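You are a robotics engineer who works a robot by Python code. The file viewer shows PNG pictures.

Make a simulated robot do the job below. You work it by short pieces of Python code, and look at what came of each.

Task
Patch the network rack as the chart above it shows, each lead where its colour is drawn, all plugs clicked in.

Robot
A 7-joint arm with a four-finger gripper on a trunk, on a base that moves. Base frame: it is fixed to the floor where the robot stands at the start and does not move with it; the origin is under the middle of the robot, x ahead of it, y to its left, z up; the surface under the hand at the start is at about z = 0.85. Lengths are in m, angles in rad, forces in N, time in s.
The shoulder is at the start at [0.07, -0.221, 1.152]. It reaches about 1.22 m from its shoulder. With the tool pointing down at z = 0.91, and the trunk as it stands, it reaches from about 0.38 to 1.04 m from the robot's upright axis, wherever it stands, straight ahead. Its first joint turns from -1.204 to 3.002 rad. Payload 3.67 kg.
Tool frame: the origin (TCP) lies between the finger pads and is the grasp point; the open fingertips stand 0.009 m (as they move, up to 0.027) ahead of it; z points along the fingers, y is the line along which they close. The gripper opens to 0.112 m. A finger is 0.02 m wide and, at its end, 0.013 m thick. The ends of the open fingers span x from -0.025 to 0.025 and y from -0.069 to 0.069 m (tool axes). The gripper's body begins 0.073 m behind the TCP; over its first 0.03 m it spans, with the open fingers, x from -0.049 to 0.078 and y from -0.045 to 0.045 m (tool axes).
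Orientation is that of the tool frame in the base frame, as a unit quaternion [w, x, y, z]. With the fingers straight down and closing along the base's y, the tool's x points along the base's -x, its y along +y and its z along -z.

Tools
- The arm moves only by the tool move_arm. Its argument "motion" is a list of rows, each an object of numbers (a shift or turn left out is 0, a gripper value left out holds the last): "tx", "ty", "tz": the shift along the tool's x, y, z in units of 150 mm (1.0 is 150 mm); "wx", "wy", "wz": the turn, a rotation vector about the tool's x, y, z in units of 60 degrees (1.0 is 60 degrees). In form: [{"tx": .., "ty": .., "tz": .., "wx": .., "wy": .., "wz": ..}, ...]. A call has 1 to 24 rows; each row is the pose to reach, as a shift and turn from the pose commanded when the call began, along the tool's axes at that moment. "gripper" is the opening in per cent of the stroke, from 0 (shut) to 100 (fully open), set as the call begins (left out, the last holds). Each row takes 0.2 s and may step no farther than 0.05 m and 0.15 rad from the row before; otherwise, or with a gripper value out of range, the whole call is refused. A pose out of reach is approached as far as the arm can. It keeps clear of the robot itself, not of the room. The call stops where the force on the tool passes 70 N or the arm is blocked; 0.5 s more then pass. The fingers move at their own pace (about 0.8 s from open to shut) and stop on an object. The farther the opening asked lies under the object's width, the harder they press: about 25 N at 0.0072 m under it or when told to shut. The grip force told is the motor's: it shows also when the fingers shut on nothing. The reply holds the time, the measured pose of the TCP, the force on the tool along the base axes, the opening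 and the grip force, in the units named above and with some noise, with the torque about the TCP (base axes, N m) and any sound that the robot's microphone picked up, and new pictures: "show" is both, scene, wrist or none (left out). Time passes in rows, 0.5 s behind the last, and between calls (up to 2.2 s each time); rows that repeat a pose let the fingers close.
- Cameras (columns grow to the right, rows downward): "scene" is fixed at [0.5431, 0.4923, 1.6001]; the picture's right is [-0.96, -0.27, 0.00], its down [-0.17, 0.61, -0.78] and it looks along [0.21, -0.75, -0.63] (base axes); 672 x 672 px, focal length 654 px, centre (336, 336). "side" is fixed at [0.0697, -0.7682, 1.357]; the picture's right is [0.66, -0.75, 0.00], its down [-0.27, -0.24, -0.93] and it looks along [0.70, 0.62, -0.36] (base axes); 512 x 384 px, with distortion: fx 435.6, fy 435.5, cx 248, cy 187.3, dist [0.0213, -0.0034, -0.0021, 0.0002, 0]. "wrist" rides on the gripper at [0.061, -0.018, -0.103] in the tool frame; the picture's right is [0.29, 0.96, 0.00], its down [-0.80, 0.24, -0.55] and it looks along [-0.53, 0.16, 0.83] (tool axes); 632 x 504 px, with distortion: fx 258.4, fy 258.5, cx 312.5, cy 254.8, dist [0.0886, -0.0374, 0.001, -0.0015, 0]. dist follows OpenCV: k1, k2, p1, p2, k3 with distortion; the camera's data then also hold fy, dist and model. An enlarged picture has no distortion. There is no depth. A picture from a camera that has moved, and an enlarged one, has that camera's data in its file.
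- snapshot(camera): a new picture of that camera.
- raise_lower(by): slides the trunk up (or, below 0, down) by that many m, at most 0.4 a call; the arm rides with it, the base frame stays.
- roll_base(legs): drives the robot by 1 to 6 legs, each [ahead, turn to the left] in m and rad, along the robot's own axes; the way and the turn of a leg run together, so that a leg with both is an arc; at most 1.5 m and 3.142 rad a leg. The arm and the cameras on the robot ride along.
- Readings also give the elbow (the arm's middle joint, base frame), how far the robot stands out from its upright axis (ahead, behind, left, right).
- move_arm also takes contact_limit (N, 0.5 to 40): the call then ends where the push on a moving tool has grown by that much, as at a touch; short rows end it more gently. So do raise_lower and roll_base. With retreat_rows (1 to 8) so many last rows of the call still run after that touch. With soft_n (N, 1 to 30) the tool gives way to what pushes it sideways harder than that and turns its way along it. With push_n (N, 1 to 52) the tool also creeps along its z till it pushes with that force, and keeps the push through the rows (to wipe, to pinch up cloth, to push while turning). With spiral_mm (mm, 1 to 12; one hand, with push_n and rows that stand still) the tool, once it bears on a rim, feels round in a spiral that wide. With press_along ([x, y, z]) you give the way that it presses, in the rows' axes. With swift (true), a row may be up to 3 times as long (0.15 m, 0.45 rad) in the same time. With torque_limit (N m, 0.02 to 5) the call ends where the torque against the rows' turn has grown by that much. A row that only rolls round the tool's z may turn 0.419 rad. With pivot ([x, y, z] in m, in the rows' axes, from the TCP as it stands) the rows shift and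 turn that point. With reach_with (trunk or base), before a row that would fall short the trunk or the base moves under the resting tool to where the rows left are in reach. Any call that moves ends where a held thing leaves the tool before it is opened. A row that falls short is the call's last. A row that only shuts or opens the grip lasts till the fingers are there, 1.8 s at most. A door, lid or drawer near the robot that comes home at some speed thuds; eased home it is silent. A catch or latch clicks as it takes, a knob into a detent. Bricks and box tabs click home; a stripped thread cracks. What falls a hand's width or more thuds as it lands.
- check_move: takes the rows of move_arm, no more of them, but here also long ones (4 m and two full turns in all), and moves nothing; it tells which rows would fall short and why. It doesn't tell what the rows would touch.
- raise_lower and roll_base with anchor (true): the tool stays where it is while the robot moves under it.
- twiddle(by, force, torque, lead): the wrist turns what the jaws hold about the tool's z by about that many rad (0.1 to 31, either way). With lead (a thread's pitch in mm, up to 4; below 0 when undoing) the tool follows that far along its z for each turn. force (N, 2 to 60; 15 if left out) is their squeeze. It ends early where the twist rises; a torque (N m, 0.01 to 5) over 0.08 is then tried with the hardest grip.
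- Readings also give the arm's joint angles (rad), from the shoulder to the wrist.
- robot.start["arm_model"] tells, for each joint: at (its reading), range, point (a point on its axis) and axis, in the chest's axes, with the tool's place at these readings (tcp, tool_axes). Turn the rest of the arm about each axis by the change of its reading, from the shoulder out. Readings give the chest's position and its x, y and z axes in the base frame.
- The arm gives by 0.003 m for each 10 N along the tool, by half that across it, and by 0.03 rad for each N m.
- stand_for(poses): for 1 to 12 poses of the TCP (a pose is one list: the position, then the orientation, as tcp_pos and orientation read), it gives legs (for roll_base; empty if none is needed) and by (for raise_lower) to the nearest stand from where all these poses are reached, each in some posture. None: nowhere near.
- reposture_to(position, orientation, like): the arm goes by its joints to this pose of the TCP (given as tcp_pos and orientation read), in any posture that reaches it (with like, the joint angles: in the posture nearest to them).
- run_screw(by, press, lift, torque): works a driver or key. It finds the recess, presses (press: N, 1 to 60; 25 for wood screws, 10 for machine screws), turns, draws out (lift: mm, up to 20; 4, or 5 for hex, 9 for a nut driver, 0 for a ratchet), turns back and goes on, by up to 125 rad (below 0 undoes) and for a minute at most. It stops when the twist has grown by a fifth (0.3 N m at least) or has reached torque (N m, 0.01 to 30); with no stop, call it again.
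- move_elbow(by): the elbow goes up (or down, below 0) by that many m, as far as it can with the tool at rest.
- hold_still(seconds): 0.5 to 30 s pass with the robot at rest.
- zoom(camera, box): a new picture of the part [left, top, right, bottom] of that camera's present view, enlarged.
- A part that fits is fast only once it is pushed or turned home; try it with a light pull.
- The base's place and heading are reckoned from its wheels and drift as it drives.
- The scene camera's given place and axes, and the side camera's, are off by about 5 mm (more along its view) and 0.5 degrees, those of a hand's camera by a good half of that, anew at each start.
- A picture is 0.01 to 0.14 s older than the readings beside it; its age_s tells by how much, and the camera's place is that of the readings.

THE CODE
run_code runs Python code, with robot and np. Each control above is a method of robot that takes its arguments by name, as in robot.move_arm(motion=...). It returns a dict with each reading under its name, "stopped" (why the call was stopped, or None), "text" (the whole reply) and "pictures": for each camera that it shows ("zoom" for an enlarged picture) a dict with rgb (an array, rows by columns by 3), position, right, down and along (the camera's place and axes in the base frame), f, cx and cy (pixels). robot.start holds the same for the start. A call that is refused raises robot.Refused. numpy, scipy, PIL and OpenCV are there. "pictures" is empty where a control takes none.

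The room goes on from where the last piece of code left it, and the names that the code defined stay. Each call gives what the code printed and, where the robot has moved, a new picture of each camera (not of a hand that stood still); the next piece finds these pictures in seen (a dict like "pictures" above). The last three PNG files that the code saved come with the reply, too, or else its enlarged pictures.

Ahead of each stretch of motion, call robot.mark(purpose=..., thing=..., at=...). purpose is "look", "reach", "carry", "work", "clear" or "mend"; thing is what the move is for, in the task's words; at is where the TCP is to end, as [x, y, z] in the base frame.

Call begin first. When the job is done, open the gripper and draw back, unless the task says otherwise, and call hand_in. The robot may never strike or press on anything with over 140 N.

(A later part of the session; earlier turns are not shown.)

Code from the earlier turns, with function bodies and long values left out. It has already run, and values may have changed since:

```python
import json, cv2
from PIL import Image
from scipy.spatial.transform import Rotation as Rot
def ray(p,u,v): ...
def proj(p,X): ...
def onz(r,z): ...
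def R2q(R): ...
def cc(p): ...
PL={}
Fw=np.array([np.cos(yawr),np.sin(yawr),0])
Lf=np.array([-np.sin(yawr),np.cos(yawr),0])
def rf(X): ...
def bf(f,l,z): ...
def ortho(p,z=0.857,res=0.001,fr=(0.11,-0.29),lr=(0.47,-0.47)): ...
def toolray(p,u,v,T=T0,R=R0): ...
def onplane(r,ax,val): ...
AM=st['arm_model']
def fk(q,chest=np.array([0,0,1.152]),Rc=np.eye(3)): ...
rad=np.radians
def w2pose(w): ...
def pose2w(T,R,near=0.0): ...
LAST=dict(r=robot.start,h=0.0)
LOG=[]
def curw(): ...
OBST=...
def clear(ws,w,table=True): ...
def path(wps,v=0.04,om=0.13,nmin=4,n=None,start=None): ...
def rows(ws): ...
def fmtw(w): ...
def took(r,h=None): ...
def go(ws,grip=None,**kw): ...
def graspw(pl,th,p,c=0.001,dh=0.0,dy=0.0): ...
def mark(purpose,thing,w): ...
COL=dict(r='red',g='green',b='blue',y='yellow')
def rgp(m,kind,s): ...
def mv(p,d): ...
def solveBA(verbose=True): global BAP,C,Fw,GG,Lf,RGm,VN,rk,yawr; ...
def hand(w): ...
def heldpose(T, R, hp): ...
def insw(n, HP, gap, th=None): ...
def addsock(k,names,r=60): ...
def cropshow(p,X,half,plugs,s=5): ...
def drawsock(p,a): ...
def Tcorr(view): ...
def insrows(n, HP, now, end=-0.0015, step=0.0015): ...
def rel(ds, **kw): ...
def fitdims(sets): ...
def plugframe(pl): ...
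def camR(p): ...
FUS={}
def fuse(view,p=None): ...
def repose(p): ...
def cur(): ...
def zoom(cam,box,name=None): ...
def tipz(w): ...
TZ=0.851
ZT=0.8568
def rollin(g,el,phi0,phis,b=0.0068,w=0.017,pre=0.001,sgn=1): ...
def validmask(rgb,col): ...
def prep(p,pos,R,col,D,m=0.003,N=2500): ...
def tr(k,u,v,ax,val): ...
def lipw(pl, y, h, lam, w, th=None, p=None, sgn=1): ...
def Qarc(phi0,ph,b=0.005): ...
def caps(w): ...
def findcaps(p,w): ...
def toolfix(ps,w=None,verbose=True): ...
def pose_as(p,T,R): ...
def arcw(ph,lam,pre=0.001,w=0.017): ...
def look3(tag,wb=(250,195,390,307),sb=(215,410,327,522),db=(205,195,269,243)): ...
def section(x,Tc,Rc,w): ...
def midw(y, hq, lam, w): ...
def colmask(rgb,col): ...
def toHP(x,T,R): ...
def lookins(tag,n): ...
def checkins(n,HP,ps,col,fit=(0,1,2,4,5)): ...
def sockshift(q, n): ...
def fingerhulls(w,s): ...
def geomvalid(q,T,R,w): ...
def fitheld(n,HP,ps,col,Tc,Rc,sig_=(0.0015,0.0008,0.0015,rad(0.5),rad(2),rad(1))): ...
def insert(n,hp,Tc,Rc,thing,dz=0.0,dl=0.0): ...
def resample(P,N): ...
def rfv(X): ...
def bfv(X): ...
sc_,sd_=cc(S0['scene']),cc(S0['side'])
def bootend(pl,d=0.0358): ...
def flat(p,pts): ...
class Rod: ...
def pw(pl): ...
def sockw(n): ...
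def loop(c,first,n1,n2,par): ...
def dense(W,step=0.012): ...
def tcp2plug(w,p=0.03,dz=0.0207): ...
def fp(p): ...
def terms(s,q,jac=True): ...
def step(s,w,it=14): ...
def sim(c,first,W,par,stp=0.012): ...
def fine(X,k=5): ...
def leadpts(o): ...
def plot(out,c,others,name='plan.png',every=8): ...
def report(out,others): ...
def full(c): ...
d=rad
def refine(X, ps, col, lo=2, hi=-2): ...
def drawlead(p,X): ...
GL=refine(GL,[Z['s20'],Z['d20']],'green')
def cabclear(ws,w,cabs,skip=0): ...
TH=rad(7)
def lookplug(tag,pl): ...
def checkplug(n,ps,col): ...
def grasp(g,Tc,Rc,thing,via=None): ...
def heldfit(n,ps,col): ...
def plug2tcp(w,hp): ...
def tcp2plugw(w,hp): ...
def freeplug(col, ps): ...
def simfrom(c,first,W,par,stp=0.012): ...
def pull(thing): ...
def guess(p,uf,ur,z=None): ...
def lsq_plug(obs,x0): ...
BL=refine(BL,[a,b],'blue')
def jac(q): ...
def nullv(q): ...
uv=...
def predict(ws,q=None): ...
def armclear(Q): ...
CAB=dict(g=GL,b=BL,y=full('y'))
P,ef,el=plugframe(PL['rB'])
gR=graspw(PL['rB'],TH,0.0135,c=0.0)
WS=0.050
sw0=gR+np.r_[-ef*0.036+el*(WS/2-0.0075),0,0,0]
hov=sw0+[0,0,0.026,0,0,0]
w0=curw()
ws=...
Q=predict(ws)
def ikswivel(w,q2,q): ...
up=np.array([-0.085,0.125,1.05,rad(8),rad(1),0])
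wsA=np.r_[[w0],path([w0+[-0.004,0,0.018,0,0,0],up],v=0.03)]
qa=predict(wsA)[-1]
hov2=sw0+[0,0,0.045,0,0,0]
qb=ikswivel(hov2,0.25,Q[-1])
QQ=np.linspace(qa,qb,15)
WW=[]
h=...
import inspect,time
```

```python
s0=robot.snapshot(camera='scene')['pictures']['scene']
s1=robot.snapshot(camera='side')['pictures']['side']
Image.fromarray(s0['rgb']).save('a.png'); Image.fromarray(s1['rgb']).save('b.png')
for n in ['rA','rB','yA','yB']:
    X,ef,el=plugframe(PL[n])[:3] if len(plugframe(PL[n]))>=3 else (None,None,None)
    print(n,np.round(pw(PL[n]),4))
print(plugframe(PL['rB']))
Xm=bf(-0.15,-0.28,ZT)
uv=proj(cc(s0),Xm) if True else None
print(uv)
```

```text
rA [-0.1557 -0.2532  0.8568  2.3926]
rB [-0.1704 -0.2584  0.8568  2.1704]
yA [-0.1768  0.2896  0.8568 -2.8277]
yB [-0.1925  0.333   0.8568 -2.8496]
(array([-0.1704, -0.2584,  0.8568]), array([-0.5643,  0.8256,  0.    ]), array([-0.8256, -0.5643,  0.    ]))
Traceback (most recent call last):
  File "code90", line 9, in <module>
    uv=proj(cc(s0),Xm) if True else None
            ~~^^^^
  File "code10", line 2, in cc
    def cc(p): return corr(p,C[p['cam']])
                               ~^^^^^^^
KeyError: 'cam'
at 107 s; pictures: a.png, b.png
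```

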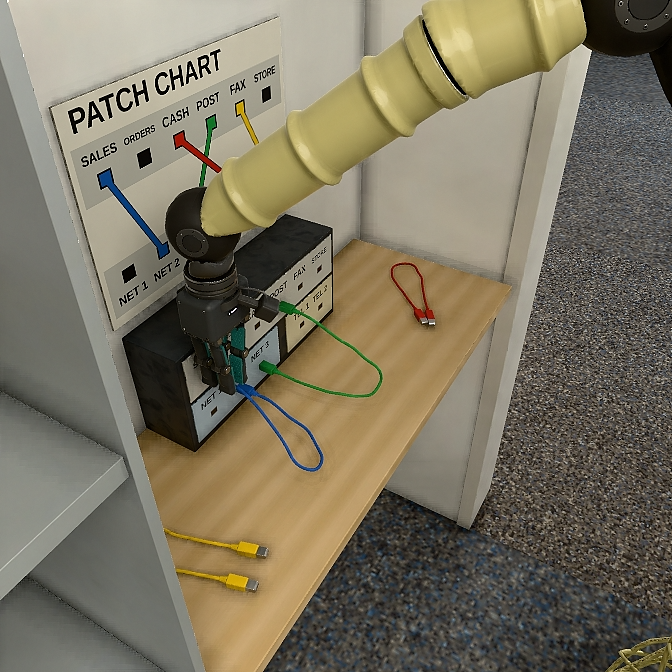

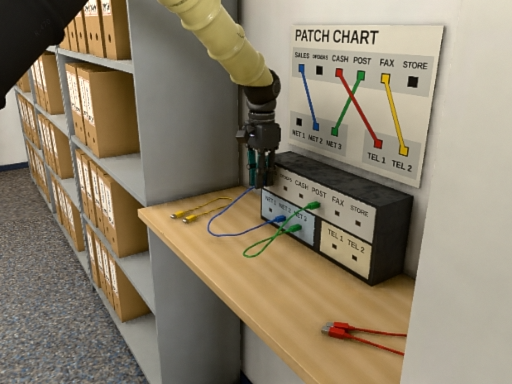

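```python
print(type(CAB),CAB.keys())
w0=curw()
print(robot.start['arm_model'].keys() if isinstance(robot.start['arm_model'],dict) else type(robot.start['arm_model']))
print(AM)
o=predict(wsA); print(type(o),np.shape(o))
print(armclear(o))
print(clear(wsA,0.05))
print(cabclear(wsA,0.05,CAB))
print(fk(qb))
print(WW.shape,QQ.shape)
```

```text
<class 'dict'> dict_keys(['g', 'b', 'y'])
dict_keys(['at', 'range', 'point', 'axis', 'slides', 'tcp', 'tool_axes'])
{'at': [2.91069, 0.07138, -0.19687, 1.87309, -0.0274, -1.02817, -0.19408], 'range': [[-1.15192, 2.96706], [-0.40143, 2.56563], [-2.56563, 2.56563], [0.03491, 2.51327], [-2.86234, 2.86234], [-2.00713, 2.00713], [-3.00197, 3.00197]], 'point': [[0.0698, -0.1358, 0.0001], [0.0698, -0.2211, 0.0002], [0.1054, -0.2322, 0.1517], [0.2233, -0.2652, 0.4964], [0.3707, -0.2952, 0.4484], [0.645, -0.3491, 0.2799], [0.645, -0.3491, 0.2249]], 'axis': [[0.0, -1.0, 0.0003], [0.9735, -0.0001, -0.2287], [0.2281, -0.071, 0.971], [0.2065, 0.9782, 0.0231], [0.8404, -0.1652, -0.5162], [-0.1927, -0.9813, 0.0004], [0.0001, -0.0004, -1.0]], 'slides': [False, False, False, False, False, False, False], 'tcp': [0.645, -0.3492, 0.0584], 'tool_axes': [[-1.0, -0.0001, -0.0001], [-0.0001, 1.0, -0.0004], [0.0001, -0.0004, -1.0]]}
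<class 'numpy.ndarray'> (7, 7)
{'left': (0.25, 0), 'right': (0.372, 6)}
{'rack': (0.0047, 'fingers', 0), 'back': (0.0659, 'wrist', 0), 'left': (0.2399, 'wrist', 0), 'right': (0.5148, 'wrist', 6), 'table': (0.1187, 'fingers', 0)}
{'g': (0.108, 'fingers', 0), 'b': (0.021, 'fingers', 0), 'y': (0.165, 'fingers', 0)}
(array([ 0.6372, -0.5394,  0.9251]), array([[ 0.3223, -0.9458, -0.0396],
       [-0.9388, -0.3247,  0.1153],
       [-0.1219,  0.    , -0.9925]]), array([[ 0.0698, -0.1358,  1.1521],
       [ 0.0698, -0.2211,  1.1522],
       [ 0.1662, -0.2597,  1.2687],
       [ 0.413 , -0.3666,  1.5166],
       [ 0.5061, -0.4389,  1.4116],
       [ 0.6459, -0.565 ,  1.1449],
       [ 0.6438, -0.5586,  1.0903]]))
Traceback (most recent call last):
  File "code91", line 10, in <module>
    print(WW.shape,QQ.shape)
          ^^^^^^^^
AttributeError: 'list' object has no attribute 'shape'
at 107 s; pictures: none, as the robot has not moved
```

```python
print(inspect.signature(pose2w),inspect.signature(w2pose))
def jpath(qa,qb,n=25,h0=0):
    W=[];h=h0
    for s_ in np.linspace(0,1,n):
        T_,R_,_=fk(qa+(qb-qa)*s_)
        w_=pose2w(T_,R_,h) if len(inspect.signature(pose2w).parameters)>2 else pose2w(T_,R_)
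        while w_[3]-h>np.pi: w_[3]-=2*np.pi
        while w_[3]-h<-np.pi: w_[3]+=2*np.pi
        h=w_[3];W.append(w_)
    return np.array(W)
for upc in ([-0.085,0.125,1.05,d(8),d(1),0],[-0.12,0.11,1.07,d(12),d(1),0],[-0.13,0.10,1.08,d(15),d(1),0],[-0.15,0.09,1.07,d(15),d(1),0]):
    upc=np.array(upc)
    wsx=np.r_[[w0],path([w0+[-0.004,0,0.02,0,0,0],upc],v=0.035)]
    qa=predict(wsx)[-1]
    for q2_ in (0.3,0.4):
        qb_=ikswivel(hov2,q2_,qb)
        W=jpath(qa,qb_,h0=upc[3])
        print(np.round(upc,3),q2_,np.round(qb_,2))
        print('   ',clear(W,0.05)); print('   ',cabclear(W,0.05,CAB), armclear(np.array([qa+(qb_-qa)*s_ for s_ in np.linspace(0,1,25)])))
print(np.round(W,3))
```

```text
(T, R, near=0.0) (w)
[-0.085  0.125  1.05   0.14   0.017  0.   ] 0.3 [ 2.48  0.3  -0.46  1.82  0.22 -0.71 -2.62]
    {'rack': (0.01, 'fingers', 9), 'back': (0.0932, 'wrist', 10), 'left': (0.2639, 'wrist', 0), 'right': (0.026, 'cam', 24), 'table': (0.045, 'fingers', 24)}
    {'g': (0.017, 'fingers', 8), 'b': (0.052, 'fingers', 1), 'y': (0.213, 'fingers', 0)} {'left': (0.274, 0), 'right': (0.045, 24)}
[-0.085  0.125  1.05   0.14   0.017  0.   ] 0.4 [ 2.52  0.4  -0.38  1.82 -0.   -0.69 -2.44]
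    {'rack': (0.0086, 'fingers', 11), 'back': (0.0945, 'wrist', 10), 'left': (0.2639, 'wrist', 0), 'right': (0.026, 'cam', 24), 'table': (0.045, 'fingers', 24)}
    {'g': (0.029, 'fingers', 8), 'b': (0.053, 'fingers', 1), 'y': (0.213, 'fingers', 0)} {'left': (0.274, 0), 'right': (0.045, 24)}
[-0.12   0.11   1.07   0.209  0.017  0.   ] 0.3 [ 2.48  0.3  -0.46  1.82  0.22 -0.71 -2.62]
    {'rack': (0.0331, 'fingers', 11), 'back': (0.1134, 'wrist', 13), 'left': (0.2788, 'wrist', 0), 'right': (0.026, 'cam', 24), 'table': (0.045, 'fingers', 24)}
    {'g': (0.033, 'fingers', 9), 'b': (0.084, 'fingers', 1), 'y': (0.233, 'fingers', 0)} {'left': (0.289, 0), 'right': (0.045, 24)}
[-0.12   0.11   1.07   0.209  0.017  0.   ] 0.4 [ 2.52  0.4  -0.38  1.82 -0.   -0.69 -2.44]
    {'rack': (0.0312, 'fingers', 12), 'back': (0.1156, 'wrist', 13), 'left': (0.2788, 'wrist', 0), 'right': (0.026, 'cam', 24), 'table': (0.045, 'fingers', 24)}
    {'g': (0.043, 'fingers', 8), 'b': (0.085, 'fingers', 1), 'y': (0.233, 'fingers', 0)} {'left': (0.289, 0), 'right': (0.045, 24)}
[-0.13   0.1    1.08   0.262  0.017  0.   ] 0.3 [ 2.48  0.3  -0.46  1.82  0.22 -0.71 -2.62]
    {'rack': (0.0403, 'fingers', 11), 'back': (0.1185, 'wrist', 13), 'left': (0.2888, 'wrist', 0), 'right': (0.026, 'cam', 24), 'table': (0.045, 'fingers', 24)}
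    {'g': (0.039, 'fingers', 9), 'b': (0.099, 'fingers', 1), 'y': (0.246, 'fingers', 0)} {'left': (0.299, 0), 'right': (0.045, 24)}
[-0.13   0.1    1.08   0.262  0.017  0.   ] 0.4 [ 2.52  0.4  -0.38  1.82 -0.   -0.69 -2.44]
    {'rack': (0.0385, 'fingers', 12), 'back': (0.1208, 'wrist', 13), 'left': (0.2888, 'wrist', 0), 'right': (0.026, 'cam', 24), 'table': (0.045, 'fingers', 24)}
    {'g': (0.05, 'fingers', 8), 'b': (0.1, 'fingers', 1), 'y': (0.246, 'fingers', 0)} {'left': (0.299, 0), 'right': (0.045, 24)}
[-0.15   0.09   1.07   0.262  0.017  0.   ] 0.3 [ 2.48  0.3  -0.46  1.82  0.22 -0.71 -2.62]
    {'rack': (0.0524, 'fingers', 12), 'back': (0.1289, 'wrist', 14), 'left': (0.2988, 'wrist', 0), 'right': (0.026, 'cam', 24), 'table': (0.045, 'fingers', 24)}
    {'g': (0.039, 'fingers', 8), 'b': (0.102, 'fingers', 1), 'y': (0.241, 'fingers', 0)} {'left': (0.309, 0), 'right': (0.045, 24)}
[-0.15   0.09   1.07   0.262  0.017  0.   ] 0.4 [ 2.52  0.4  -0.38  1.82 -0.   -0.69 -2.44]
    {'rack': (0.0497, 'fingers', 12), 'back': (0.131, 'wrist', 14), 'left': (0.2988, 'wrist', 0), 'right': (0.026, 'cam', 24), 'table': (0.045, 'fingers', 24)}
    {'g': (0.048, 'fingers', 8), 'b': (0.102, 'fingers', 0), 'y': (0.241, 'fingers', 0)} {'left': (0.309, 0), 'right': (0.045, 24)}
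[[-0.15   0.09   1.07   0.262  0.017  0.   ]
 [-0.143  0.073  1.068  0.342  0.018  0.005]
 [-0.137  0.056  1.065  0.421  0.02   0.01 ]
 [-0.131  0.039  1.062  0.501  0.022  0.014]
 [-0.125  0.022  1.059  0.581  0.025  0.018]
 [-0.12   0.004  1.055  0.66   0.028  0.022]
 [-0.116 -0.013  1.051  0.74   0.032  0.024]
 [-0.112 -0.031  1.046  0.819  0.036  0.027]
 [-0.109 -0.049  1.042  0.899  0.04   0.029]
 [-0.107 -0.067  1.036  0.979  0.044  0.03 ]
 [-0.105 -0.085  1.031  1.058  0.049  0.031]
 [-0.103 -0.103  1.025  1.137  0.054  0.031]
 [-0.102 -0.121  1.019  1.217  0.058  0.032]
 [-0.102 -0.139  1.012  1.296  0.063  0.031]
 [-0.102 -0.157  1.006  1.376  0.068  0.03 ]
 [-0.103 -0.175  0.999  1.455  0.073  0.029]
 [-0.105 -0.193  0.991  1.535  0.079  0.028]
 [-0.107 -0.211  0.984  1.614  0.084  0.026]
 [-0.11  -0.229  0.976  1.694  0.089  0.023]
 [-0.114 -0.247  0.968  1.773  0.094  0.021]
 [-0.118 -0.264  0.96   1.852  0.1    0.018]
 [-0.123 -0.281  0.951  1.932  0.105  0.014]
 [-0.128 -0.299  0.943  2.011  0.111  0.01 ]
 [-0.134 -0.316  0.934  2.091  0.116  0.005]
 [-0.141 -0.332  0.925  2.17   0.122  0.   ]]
at 107 s; pictures: none, as the robot has not moved
```

```python
up=np.array([-0.135,0.10,1.07,d(15),d(1),0])
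wsA=np.r_[[w0],path([w0+[-0.004,0,0.02,0,0,0],up],v=0.035)]
mark('clear','blue plug',up)
r=go(wsA,grip=WS)
print(fmtw(curw()), r['stopped'])
qb=ikswivel(hov2,0.4,qb)
Th,Rh=w2pose(hov2)
mark('reach','red plug',hov2)
r=robot.reposture_to(position=[float(x) for x in Th],orientation=[float(x) for x in R2q(Rh)],like=[float(x) for x in qb])
took(r,hov2[3])
print(r['text'])
print(fmtw(curw()))
```

```text
t 110.0 f -0.1369 l 0.1025 z 1.0716 h 14.57 th 0.91 roll -0.05 | F(f,l,z) [-0.3 -0.3  0.6] | open 0.0501 grip 0.1 | stopped None
  q [2.601, -0.073, 0.127, 1.733, -0.01, -0.848, 0.168] torque [-0.02, -0.04, 0.02]
  > joints allow a turn about the tool's z of: [0.873, -4.014]
f -0.1369 l 0.1025 z 1.0716 h 14.57 th 0.91 roll -0.05 None
t 114.3 f -0.1406 l -0.3322 z 0.9241 h 124.50 th 7.07 roll 0.03 | F(f,l,z) [-0.6  1.1 -0.7] | open 0.0501 grip 0.1 | stopped None
  q [2.534, 0.424, -0.361, 1.822, -0.056, -0.698, -2.393] torque [0.01, 0.04, 0.0]
time: 114.3
tcp_pos: [0.6367, -0.5396, 0.9238]
orientation: [-0.036, 0.813, -0.579, -0.05]
ft_force: [-0.3, 1.2, -0.7]
wrist_torque: [0.01, 0.04, 0.0]
opening: 0.0501
grasp_force: 0.1
joint angles: [2.534, 0.424, -0.361, 1.822, -0.056, -0.698, -2.393]
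elbow: [0.3649, -0.4485, 1.5151]
trunk travel left (down, up): [-0.6, 0.24]
robot x, y, heading: [0.0005, -0.0002, 0.0]
stands out: [0.716, 0.28, 0.3, 0.63]
chest position: [0.0011, -0.0, 1.1519]
chest axes: [[1.0, 0.0, -0.0004], [0.0, 1.0, 0.0003], [0.0004, -0.0003, 1.0]]
f -0.1406 l -0.3322 z 0.9241 h 124.50 th 7.07 roll 0.03
at 114 s; pictures: scene, wrist, side
```

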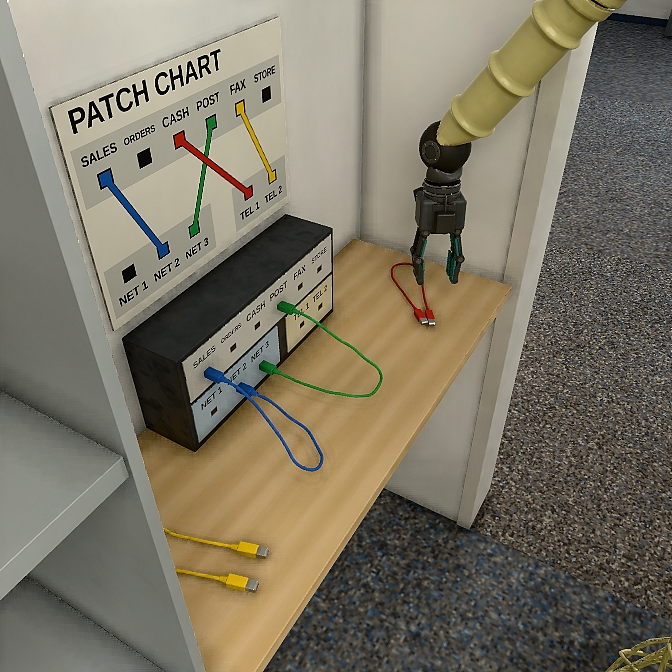

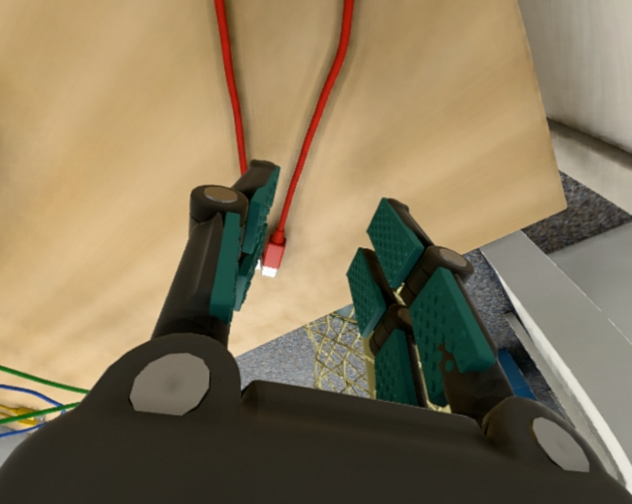

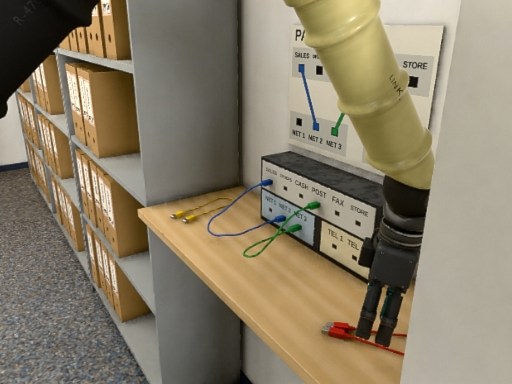

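```python
ps=lookplug('r1',PL['rB'])
print(len(ps),[ (p.get('cam'),p['rgb'].shape) for p in ps])
Tc,Rc,xw=checkplug('rB',ps,'r')
```

```text
3 [('wrist', (504, 632, 3)), ('scene', (672, 672, 3)), ('side', (384, 512, 3))]
toolfix 2 caps; shift (f,l,z) mm [-0.36 -0.13  0.09] rot [-0.  0.  0.] res [-0.3  0.   0.2 -0. ]
Traceback (most recent call last):
  File "code11", line 7, in fitplug
    pre=[prep(p,x[:3],plugR(*x[3:]),col,DIM,m=0.004 if it==0 else 0.0025) for p in views]
         ~~~~^^^^^^^^^^^^^^^^^^^^^^^^^^^^^^^^^^^^^^^^^^^^^^^^^^^^^^^^^^^^
  File "code42", line 11, in prep
    q=_prep(p,pos,R,col,D,m,N)
  File "code10", line 42, in prep
    M=cv2.GaussianBlur(colmask(p['rgb'],col),(0,0),max(0.6,st*0.5))
                       ~~~~~~~^^^^^^^^^^^^^^
  File "code53", line 8, in colmask
    return np.clip(0.5+s*0.8,0,1)
                       ^
UnboundLocalError: cannot access local variable 's' where it is not associated with a value
at 114 s; pictures: 250_zoom.png, 251_zoom.png, 252_zoom.png
```

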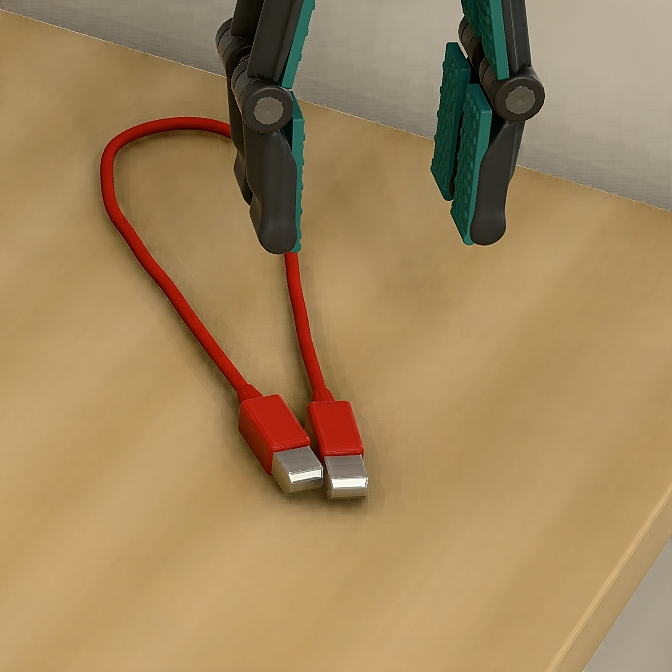

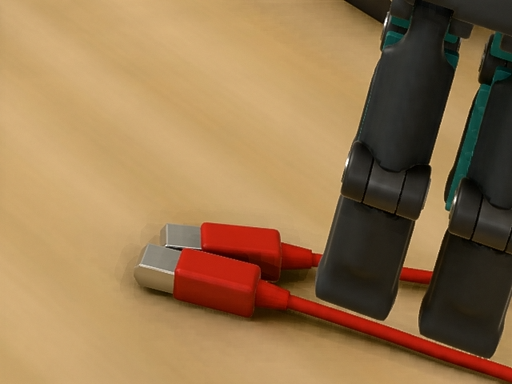

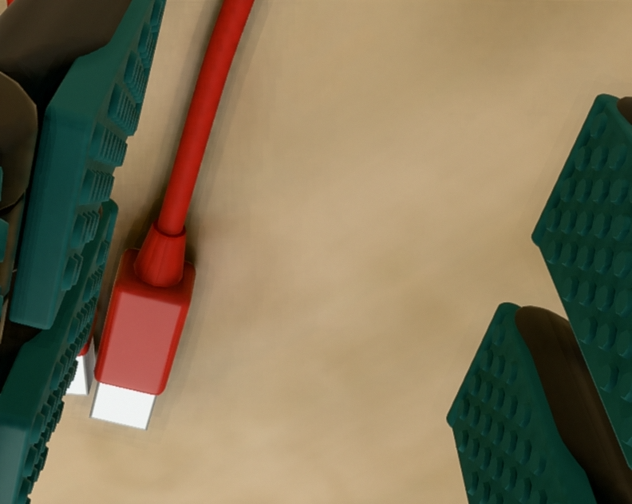

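```python
print(COL)
Tc,Rc,xw=checkplug('rB',ps,'red')
print(xw, pw(PL['rB']))
```

```text
{'r': 'red', 'g': 'green', 'b': 'blue', 'y': 'yellow'}
toolfix 2 caps; shift (f,l,z) mm [-0.36 -0.13  0.09] rot [-0.  0.  0.] res [-0.3  0.   0.2 -0. ]
wrist view puts the plug at [-0.1692 -0.2603  0.8568] 124.78935391024726 room cameras [-0.1704 -0.2584  0.8568] 124.35494156459258
[ 0.6292 -0.4626  0.8568  1.9091  0.      0.    ] [-0.1704 -0.2584  0.8568  2.1704]
at 114 s; pictures: o0.png, o1.png, o2.png
```

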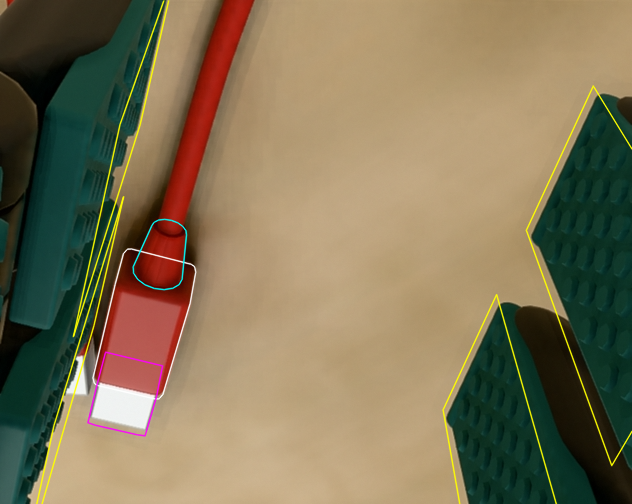

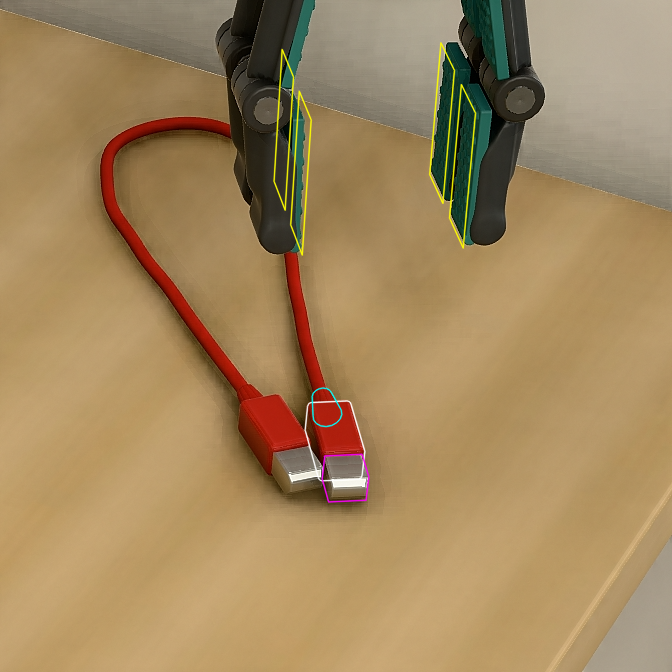

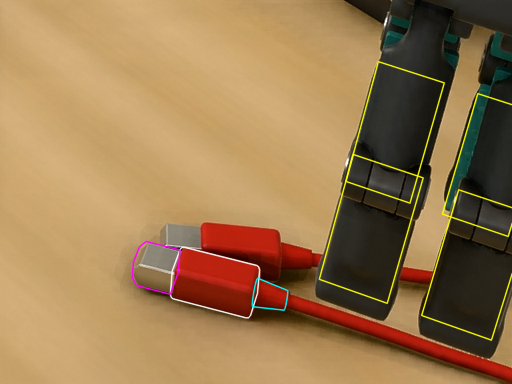

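```python
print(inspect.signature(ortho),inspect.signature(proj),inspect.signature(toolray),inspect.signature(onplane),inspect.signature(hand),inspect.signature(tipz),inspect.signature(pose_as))
Pb,efb,elb=plugframe(PL['rB'])
wr=robot.snapshot(camera='wrist')['pictures']['wrist']
print({k:(v if k!='rgb' else None) for k,v in wr.items()})
print({k:(v if k!='rgb' else None) for k,v in ps[0].items() if k not in ('valid',)})
print(tipz(0.05),tipz(0.024),tipz(0.014))
```

```text
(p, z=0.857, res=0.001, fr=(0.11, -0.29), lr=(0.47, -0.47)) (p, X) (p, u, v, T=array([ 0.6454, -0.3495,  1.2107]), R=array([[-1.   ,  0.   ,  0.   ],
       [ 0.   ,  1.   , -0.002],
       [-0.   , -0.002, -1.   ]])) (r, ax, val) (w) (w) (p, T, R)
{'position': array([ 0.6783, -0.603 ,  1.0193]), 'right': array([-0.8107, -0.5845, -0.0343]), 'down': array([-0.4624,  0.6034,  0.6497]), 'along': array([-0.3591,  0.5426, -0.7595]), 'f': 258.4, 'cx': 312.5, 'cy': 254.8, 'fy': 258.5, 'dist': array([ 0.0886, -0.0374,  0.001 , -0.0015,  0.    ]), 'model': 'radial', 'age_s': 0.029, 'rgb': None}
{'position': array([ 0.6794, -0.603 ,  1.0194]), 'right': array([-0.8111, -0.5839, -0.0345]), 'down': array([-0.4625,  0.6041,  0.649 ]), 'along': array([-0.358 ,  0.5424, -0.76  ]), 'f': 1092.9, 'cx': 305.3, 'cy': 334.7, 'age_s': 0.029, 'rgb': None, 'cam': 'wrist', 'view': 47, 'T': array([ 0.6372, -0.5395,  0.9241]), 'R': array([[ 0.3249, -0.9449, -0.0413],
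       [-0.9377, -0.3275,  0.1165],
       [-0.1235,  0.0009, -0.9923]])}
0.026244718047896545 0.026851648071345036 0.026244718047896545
at 114 s; pictures: none, as the robot has not moved
```

```python
def topview(p,P,ef,el,z,xr=(0.02,-0.14),yr=(0.06,-0.07),res=0.00025):
    xs=np.arange(xr[0],xr[1],-res); ys=np.arange(yr[0],yr[1],-res)
    Xg,Yg=np.meshgrid(xs,ys,indexing='ij')
    Q=P[None,None,:]+Xg[...,None]*ef+Yg[...,None]*el
    B=bf(0,0,0)[None,None,:]+Q[...,0:1]*Fw+Q[...,1:2]*Lf
    B[...,2]=z
    uv=proj(p,B.reshape(-1,3)).reshape(len(xs),len(ys),2).astype(np.float32)
    im=cv2.remap(p['rgb'],uv[...,0],uv[...,1],cv2.INTER_LINEAR)
    f=lambda x,y:(int(round((yr[0]-y)/res)),int(round((xr[0]-x)/res)))
    return np.ascontiguousarray(im),f
def footprint(w,op,P,ef,el):
    T_,R_=w2pose(w); out=[]
    for sy in (1,-1):
        for x0,x1 in ((-0.025,-0.005),(0.005,0.025)):
            c=[]
            for x,y in ((x0,op/2),(x1,op/2),(x1,op/2+0.013),(x0,op/2+0.013)):
                Xb=T_+R_@np.array([x,sy*y,tipz(op)])
                q=rf(Xb); c.append(((q-P)@ef,(q-P)@el,q[2]-TZ))
            out.append(np.array(c))
    return out
wr['cam']='wrist'
wrc=pose_as(cc(wr),Tc,Rc) if False else None
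sz=zoom('scene',[370,240,470,340],'z.png') if False else None
ims=[]
pw_=cc(wr)
for p_ in (pw_,cc(ps[1])):
    im,f_=topview(p_,Pb,efb,elb,TZ+0.004)
    for c in footprint(sw0,0.05,Pb,efb,elb):
        cv2.polylines(im,[np.array([f_(x,y) for x,y,_ in c])],True,(255,255,0),1)
    for x in np.arange(0,-0.14,-0.02): cv2.line(im,f_(x,0.002),f_(x,-0.002),(255,255,255),1)
    cv2.line(im,f_(0.02,0),f_(-0.14,0),(255,255,255),1)
    ims.append(im)
Image.fromarray(np.concatenate(ims,1)).save('top.png')
print(np.round(np.array(footprint(sw0,0.05,Pb,efb,elb))*1000,1))
```

```text
[[[-49.5  42.5   6. ]
  [-69.3  42.5   3.6]
  [-69.3  55.5   3.6]
  [-49.5  55.5   6. ]]

 [[-79.3  42.5   2.4]
  [-99.1  42.5  -0. ]
  [-99.1  55.5  -0. ]
  [-79.3  55.5   2.4]]

 [[-49.5  -7.5   6. ]
  [-69.3  -7.5   3.6]
  [-69.3 -20.5   3.6]
  [-49.5 -20.5   6. ]]

 [[-79.3  -7.5   2.4]
  [-99.1  -7.5  -0. ]
  [-99.1 -20.5  -0. ]
  [-79.3 -20.5   2.4]]]
at 114 s; pictures: top.png
```

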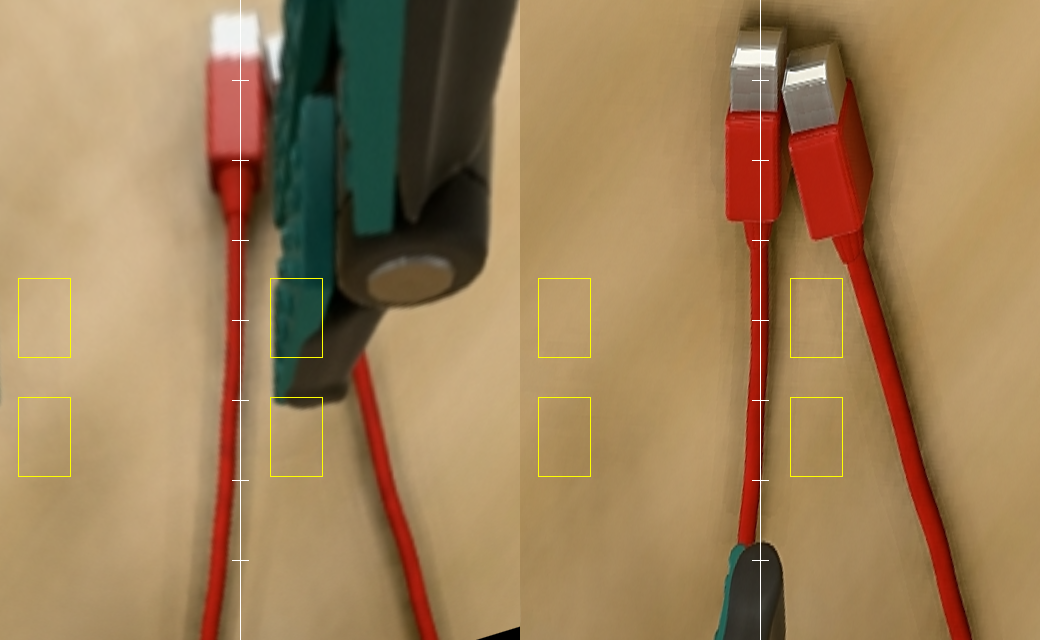

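```python
def inB(x,y,z,th=0.0):
    q=Pb+x*efb+y*elb
    return np.array([q[0],q[1],z,PL_h,th,0.0])
PL_h=pw(PL['rB'])[3]
zs=TZ+tipz(0.05)+0.0010
sA=inB(-0.074,0.0185,zs+0.012); sB=inB(-0.074,0.018,zs); sC=inB(-0.074,-0.0035,zs)
ws=np.r_[path([sA,sB],v=0.02),path([sC],v=0.008,start=sB)]
print(np.round(ws,4)); print(clear(ws,0.05)); print(armclear(predict(ws)))
mark('work','red lead (part the two plugs)',sC)
r=go(ws,contact_limit=6)
sz=zoom('scene',[380,240,480,340],'z.png')
```

```text
[[-0.1416 -0.3321  0.9217  2.1729  0.1072  0.0007]
 [-0.1427 -0.3313  0.9141  2.1719  0.062   0.0004]
 [-0.1437 -0.3304  0.9013  2.1707  0.0137  0.0001]
 [-0.1439 -0.3299  0.8885  2.1704  0.      0.    ]
 [-0.1436 -0.3297  0.8808  2.1704  0.      0.    ]
 [-0.1435 -0.3296  0.8782  2.1704  0.      0.    ]
 [-0.1425 -0.329   0.8782  2.1704  0.      0.    ]
 [-0.1396 -0.3269  0.8782  2.1704  0.      0.    ]
 [-0.1346 -0.3236  0.8782  2.1704  0.      0.    ]
 [-0.1297 -0.3202  0.8782  2.1704  0.      0.    ]
 [-0.1267 -0.3182  0.8782  2.1704  0.      0.    ]
 [-0.1258 -0.3175  0.8782  2.1704  0.      0.    ]]
{'rack': (0.1169, 'wrist', 11), 'back': (0.131, 'cam', 11), 'left': (0.7057, 'wrist', 11), 'right': (0.0279, 'cam', 0), 'table': (0.001, 'fingers', 5)}
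{'left': (0.642, 11), 'right': (0.048, 0)}
t 118.1 f -0.1249 l -0.3175 z 0.8793 h 124.05 th 0.14 roll 0.10 | F(f,l,z) [ 0.4 -0.2  0.9] | open 0.0501 grip 0.1 | stopped None
  q [2.438, 0.358, -0.339, 1.841, -0.073, -0.529, -2.32] torque [-0.01, 0.01, 0.0]
  > joints allow a turn about the tool's z of: [6.283, -1.396]
at 118 s; pictures: scene, wrist, side, 255_zoom.png
```

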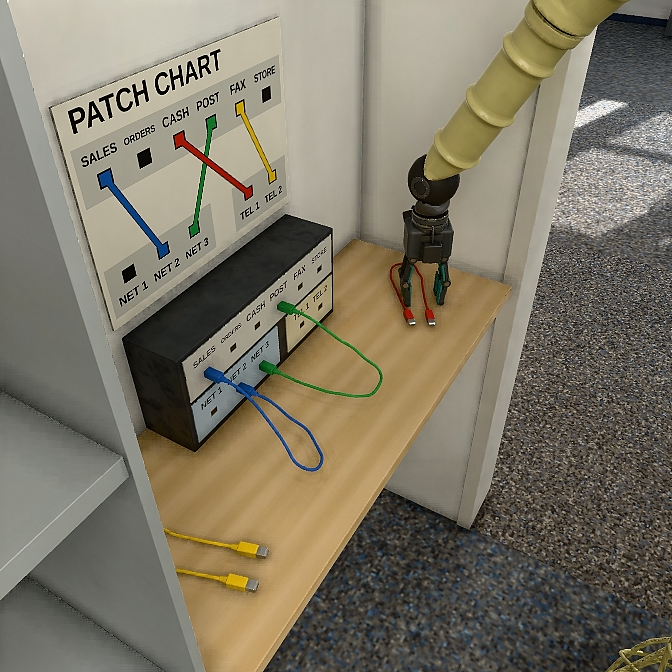

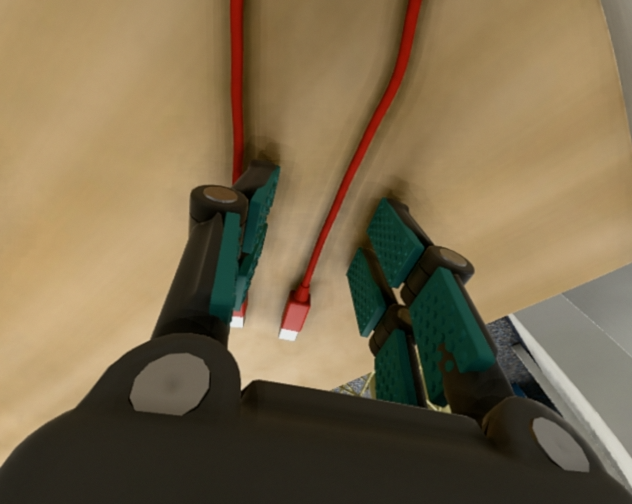

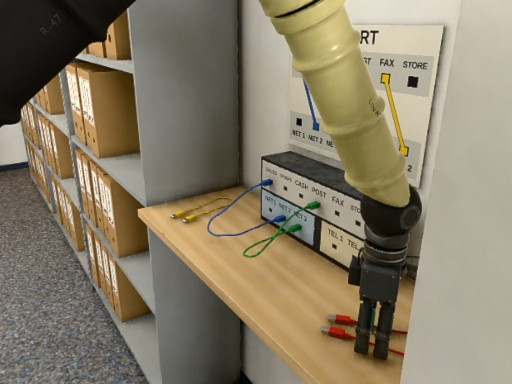

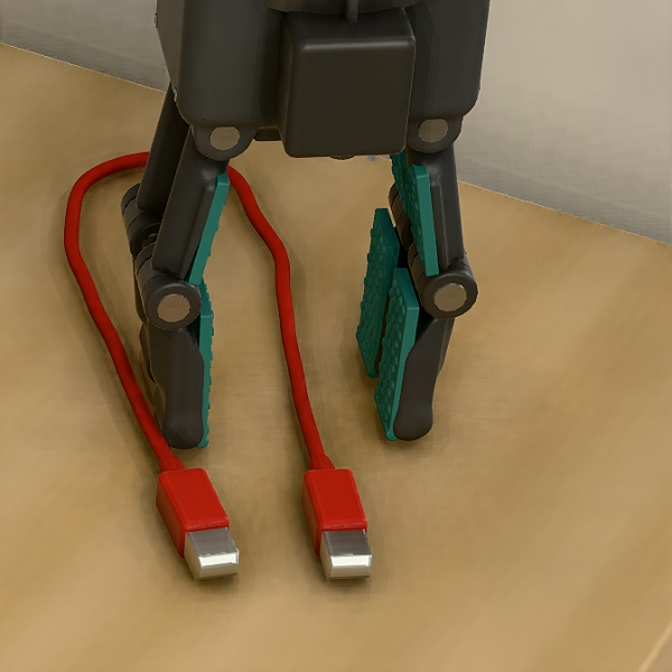

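```python
ps=lookplug('r2',PL['rB'])
Tc,Rc,xw=checkplug('rB',ps,'red')
print(pw(PL['rB']))
print(type(PL['rB']),PL['rB'])
ims=[]
gR=graspw(PL['rB'],TH,0.0135,c=0.0)
wr=robot.snapshot(camera='wrist')['pictures']['wrist']; wr['cam']='wrist'
for p_ in (cc(wr),cc(ps[1])):
    im,f_=topview(p_,Pb,efb,elb,TZ+0.006)
    for c in footprint(gR,0.024,Pb,efb,elb):
        cv2.polylines(im,[np.array([f_(x,y) for x,y,_ in c])],True,(255,255,0),1)
    cv2.line(im,f_(0.02,0),f_(-0.14,0),(255,255,255),1)
    ims.append(im)
Image.fromarray(np.concatenate(ims,1)).save('top.png')
```

```text
toolfix 4 caps; shift (f,l,z) mm [-0.69  0.07 -0.2 ] rot [ 0.1 -0.5 -0.2] res [-0.6  0.1 -0.2 -0.5  0.2  0.2  0.4  0. ]
wrist view puts the plug at [-0.1703 -0.2597  0.8568] 125.65983056984487 room cameras [-0.1704 -0.2584  0.8568] 124.35494156459258
[-0.1704 -0.2584  0.8568  2.1704]
<class 'numpy.ndarray'> [ 0.6286 -0.4604  0.8568  1.9015  0.      0.    ]
at 118 s; pictures: o1.png, o2.png, top.png
```

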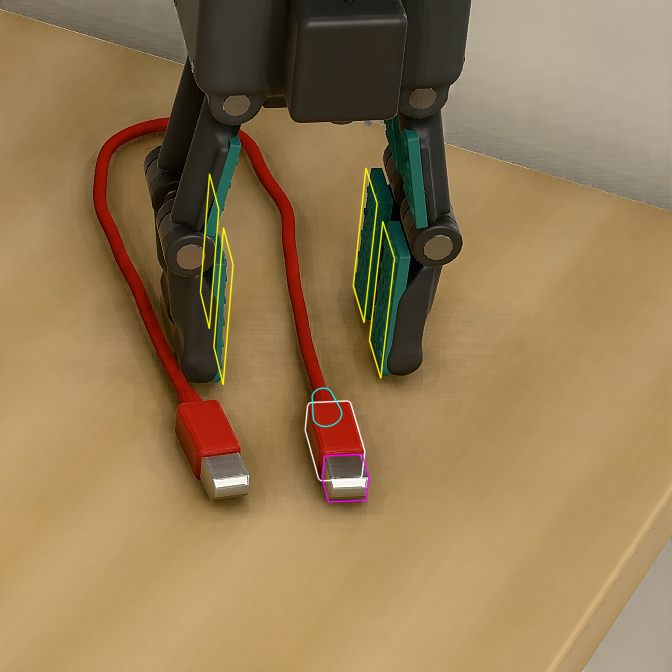

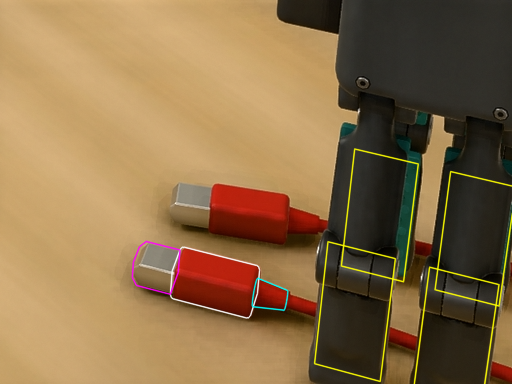

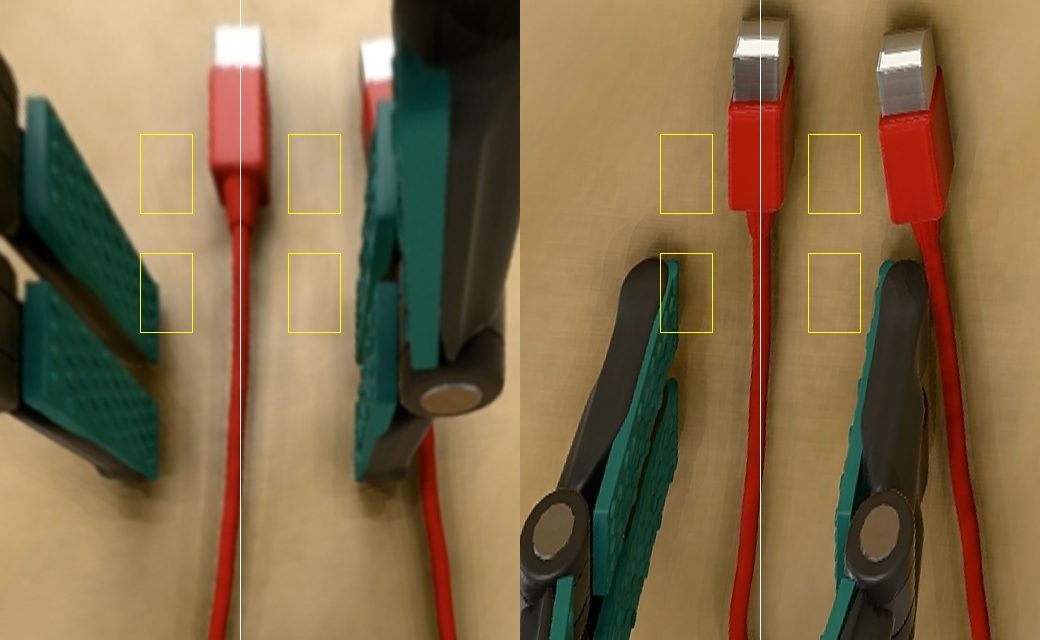

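```python
import dis
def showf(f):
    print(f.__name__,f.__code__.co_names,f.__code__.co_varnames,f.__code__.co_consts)
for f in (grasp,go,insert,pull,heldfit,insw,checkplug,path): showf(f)
dis.dis(grasp)
```

```text
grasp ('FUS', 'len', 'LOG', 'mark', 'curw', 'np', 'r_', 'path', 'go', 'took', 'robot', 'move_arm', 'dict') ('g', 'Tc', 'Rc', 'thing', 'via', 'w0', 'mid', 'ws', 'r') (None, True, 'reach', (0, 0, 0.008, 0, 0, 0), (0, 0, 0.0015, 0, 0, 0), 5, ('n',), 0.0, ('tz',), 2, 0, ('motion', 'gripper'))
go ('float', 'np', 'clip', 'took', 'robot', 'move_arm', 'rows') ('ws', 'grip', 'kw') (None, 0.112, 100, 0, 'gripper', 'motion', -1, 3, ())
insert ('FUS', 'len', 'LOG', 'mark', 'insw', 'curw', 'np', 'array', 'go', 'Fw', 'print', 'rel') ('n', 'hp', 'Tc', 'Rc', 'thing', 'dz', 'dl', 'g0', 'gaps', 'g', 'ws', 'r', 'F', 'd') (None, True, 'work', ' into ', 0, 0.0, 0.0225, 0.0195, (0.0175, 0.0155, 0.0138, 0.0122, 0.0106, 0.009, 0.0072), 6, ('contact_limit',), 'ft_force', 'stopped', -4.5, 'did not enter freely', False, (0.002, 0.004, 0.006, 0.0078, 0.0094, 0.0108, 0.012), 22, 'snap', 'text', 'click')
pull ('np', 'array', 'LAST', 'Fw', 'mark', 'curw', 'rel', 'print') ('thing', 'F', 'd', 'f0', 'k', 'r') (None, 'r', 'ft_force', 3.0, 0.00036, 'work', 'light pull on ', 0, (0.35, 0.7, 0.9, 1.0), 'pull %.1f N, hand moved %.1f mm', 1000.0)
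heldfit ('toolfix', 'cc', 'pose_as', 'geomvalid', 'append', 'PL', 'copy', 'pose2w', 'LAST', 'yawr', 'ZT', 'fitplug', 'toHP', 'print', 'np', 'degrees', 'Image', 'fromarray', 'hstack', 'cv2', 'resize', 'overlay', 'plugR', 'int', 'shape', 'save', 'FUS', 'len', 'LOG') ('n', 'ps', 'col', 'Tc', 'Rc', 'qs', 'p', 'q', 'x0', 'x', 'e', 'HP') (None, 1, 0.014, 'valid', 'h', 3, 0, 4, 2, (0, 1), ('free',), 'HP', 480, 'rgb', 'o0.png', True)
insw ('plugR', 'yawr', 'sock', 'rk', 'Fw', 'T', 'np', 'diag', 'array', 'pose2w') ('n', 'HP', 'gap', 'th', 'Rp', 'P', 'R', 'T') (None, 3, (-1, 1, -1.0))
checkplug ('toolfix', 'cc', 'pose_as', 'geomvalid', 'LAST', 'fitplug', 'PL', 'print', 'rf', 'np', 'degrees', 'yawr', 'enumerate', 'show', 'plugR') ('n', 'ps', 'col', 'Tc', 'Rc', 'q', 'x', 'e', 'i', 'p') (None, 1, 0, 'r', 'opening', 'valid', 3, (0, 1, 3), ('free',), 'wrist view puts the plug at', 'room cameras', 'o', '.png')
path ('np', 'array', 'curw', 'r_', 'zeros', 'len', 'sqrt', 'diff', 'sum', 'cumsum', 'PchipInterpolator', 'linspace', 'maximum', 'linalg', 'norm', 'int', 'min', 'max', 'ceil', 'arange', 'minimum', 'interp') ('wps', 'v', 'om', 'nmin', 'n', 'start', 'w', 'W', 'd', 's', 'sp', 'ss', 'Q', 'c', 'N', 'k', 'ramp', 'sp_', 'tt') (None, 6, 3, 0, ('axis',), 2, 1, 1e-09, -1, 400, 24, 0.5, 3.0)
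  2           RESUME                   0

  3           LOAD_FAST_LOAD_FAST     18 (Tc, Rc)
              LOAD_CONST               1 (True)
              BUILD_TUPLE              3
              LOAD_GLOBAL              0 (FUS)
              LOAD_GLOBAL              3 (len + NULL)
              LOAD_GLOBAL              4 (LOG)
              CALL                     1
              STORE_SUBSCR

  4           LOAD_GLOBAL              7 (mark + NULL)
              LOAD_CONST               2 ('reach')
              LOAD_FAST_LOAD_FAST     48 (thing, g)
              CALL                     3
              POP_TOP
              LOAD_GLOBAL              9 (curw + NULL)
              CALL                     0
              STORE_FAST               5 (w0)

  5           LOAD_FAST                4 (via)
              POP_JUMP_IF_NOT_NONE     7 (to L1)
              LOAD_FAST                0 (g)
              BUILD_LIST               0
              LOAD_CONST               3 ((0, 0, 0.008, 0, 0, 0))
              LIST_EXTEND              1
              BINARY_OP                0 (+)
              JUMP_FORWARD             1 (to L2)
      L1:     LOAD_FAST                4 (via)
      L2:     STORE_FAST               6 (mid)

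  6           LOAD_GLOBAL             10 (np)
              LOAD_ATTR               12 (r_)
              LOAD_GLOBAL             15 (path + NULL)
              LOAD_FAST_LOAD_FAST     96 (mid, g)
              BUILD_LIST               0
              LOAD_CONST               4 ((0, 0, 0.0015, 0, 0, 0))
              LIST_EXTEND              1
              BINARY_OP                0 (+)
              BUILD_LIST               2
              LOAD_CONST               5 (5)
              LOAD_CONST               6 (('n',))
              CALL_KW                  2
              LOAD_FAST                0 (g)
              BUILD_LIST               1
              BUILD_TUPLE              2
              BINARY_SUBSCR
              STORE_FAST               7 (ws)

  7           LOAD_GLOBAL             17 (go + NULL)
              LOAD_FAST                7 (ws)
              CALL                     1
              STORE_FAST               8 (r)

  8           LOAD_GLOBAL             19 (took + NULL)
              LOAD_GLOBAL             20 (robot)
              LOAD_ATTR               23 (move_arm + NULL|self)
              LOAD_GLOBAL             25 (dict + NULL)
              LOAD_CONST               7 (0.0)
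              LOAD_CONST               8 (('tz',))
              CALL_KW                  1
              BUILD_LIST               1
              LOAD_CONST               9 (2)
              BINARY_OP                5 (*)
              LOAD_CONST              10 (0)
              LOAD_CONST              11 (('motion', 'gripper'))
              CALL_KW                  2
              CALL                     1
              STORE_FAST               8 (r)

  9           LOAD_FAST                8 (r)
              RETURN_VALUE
at 118 s; pictures: none, as the robot has not moved
```

```python
FUS[len(LOG)]=(Tc,Rc,True)
w0=curw(); print(fmtw(w0))
gR=graspw(PL['rB'],TH,0.0135,c=0.0)
mid=w0+(gR-w0)*0.35; 
q=np.array([mid[0],mid[1],0])-Pb; q[2]=0
mid[:3]-= (q@elb)*elb*0.8; mid[2]=w0[2]+0.0015
ws=np.r_[path([mid,gR+[0,0,0.0008,0,0,0]],n=6),[gR]]
print(np.round(ws,4)); print(clear(ws,0.024))
mark('reach','red plug',gR)
r=go(ws,grip=0.024)
r=took(robot.move_arm(motion=[dict(tz=0.0)]*2,gripper=0))
ps=lookplug('r3',PL['rB'])
HP=heldfit('rB',ps,'red')
```

```text
f -0.1256 l -0.3174 z 0.8791 h 124.04 th 0.14 roll 0.08
[[-0.1272 -0.3163  0.8794  2.1653  0.0092  0.0013]
 [-0.1316 -0.3127  0.8803  2.1662  0.0291  0.0011]
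 [-0.1379 -0.3062  0.8807  2.1677  0.0623  0.0007]
 [-0.1434 -0.2989  0.8808  2.1692  0.0956  0.0003]
 [-0.1461 -0.2943  0.8808  2.1701  0.1155  0.0001]
 [-0.147  -0.2926  0.8809  2.1704  0.1222  0.    ]
 [-0.147  -0.2926  0.8801  2.1704  0.1222  0.    ]]
{'rack': (0.1175, 'wrist', 0), 'back': (0.1319, 'cam', 0), 'left': (0.6981, 'body', 5), 'right': (0.0538, 'cam', 0), 'table': (-0.0006, 'fingers', 6)}
t 119.6 f -0.1460 l -0.2928 z 0.8805 h 124.46 th 6.76 roll -0.31 | F(f,l,z) [-0.2  0.9  1.5] | open 0.0239 grip 0.0 | stopped None
  q [2.463, 0.407, -0.302, 1.862, -0.04, -0.595, -2.356] torque [0.0, 0.01, 0.01]
  > joints allow a turn about the tool's z of: [6.283, -1.396]
t 120.3 f -0.1460 l -0.2932 z 0.8803 h 124.51 th 6.74 roll -0.29 | F(f,l,z) [ 0.4 -0.6  0.7] | open 0.0138 grip 24.8 | stopped None
  q [2.463, 0.407, -0.302, 1.862, -0.042, -0.595, -2.356] torque [0.0, 0.0, -0.02]
  > mean force: [-0.11, -0.06, 1.54]
  > joints allow a turn about the tool's z of: [6.283, -1.396]
toolfix 4 caps; shift (f,l,z) mm [-0.56 -0.14 -0.18] rot [ 0.1 -0.5 -0.1] res [-0.4 -0.1  1.1 -0.3  0.   0.3 -0.9  0.1]
HP [-0.0389 -0.0001  0.0281] [-0.      6.7391  0.3244]
at 120 s; pictures: scene, wrist, side, o0.png
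```

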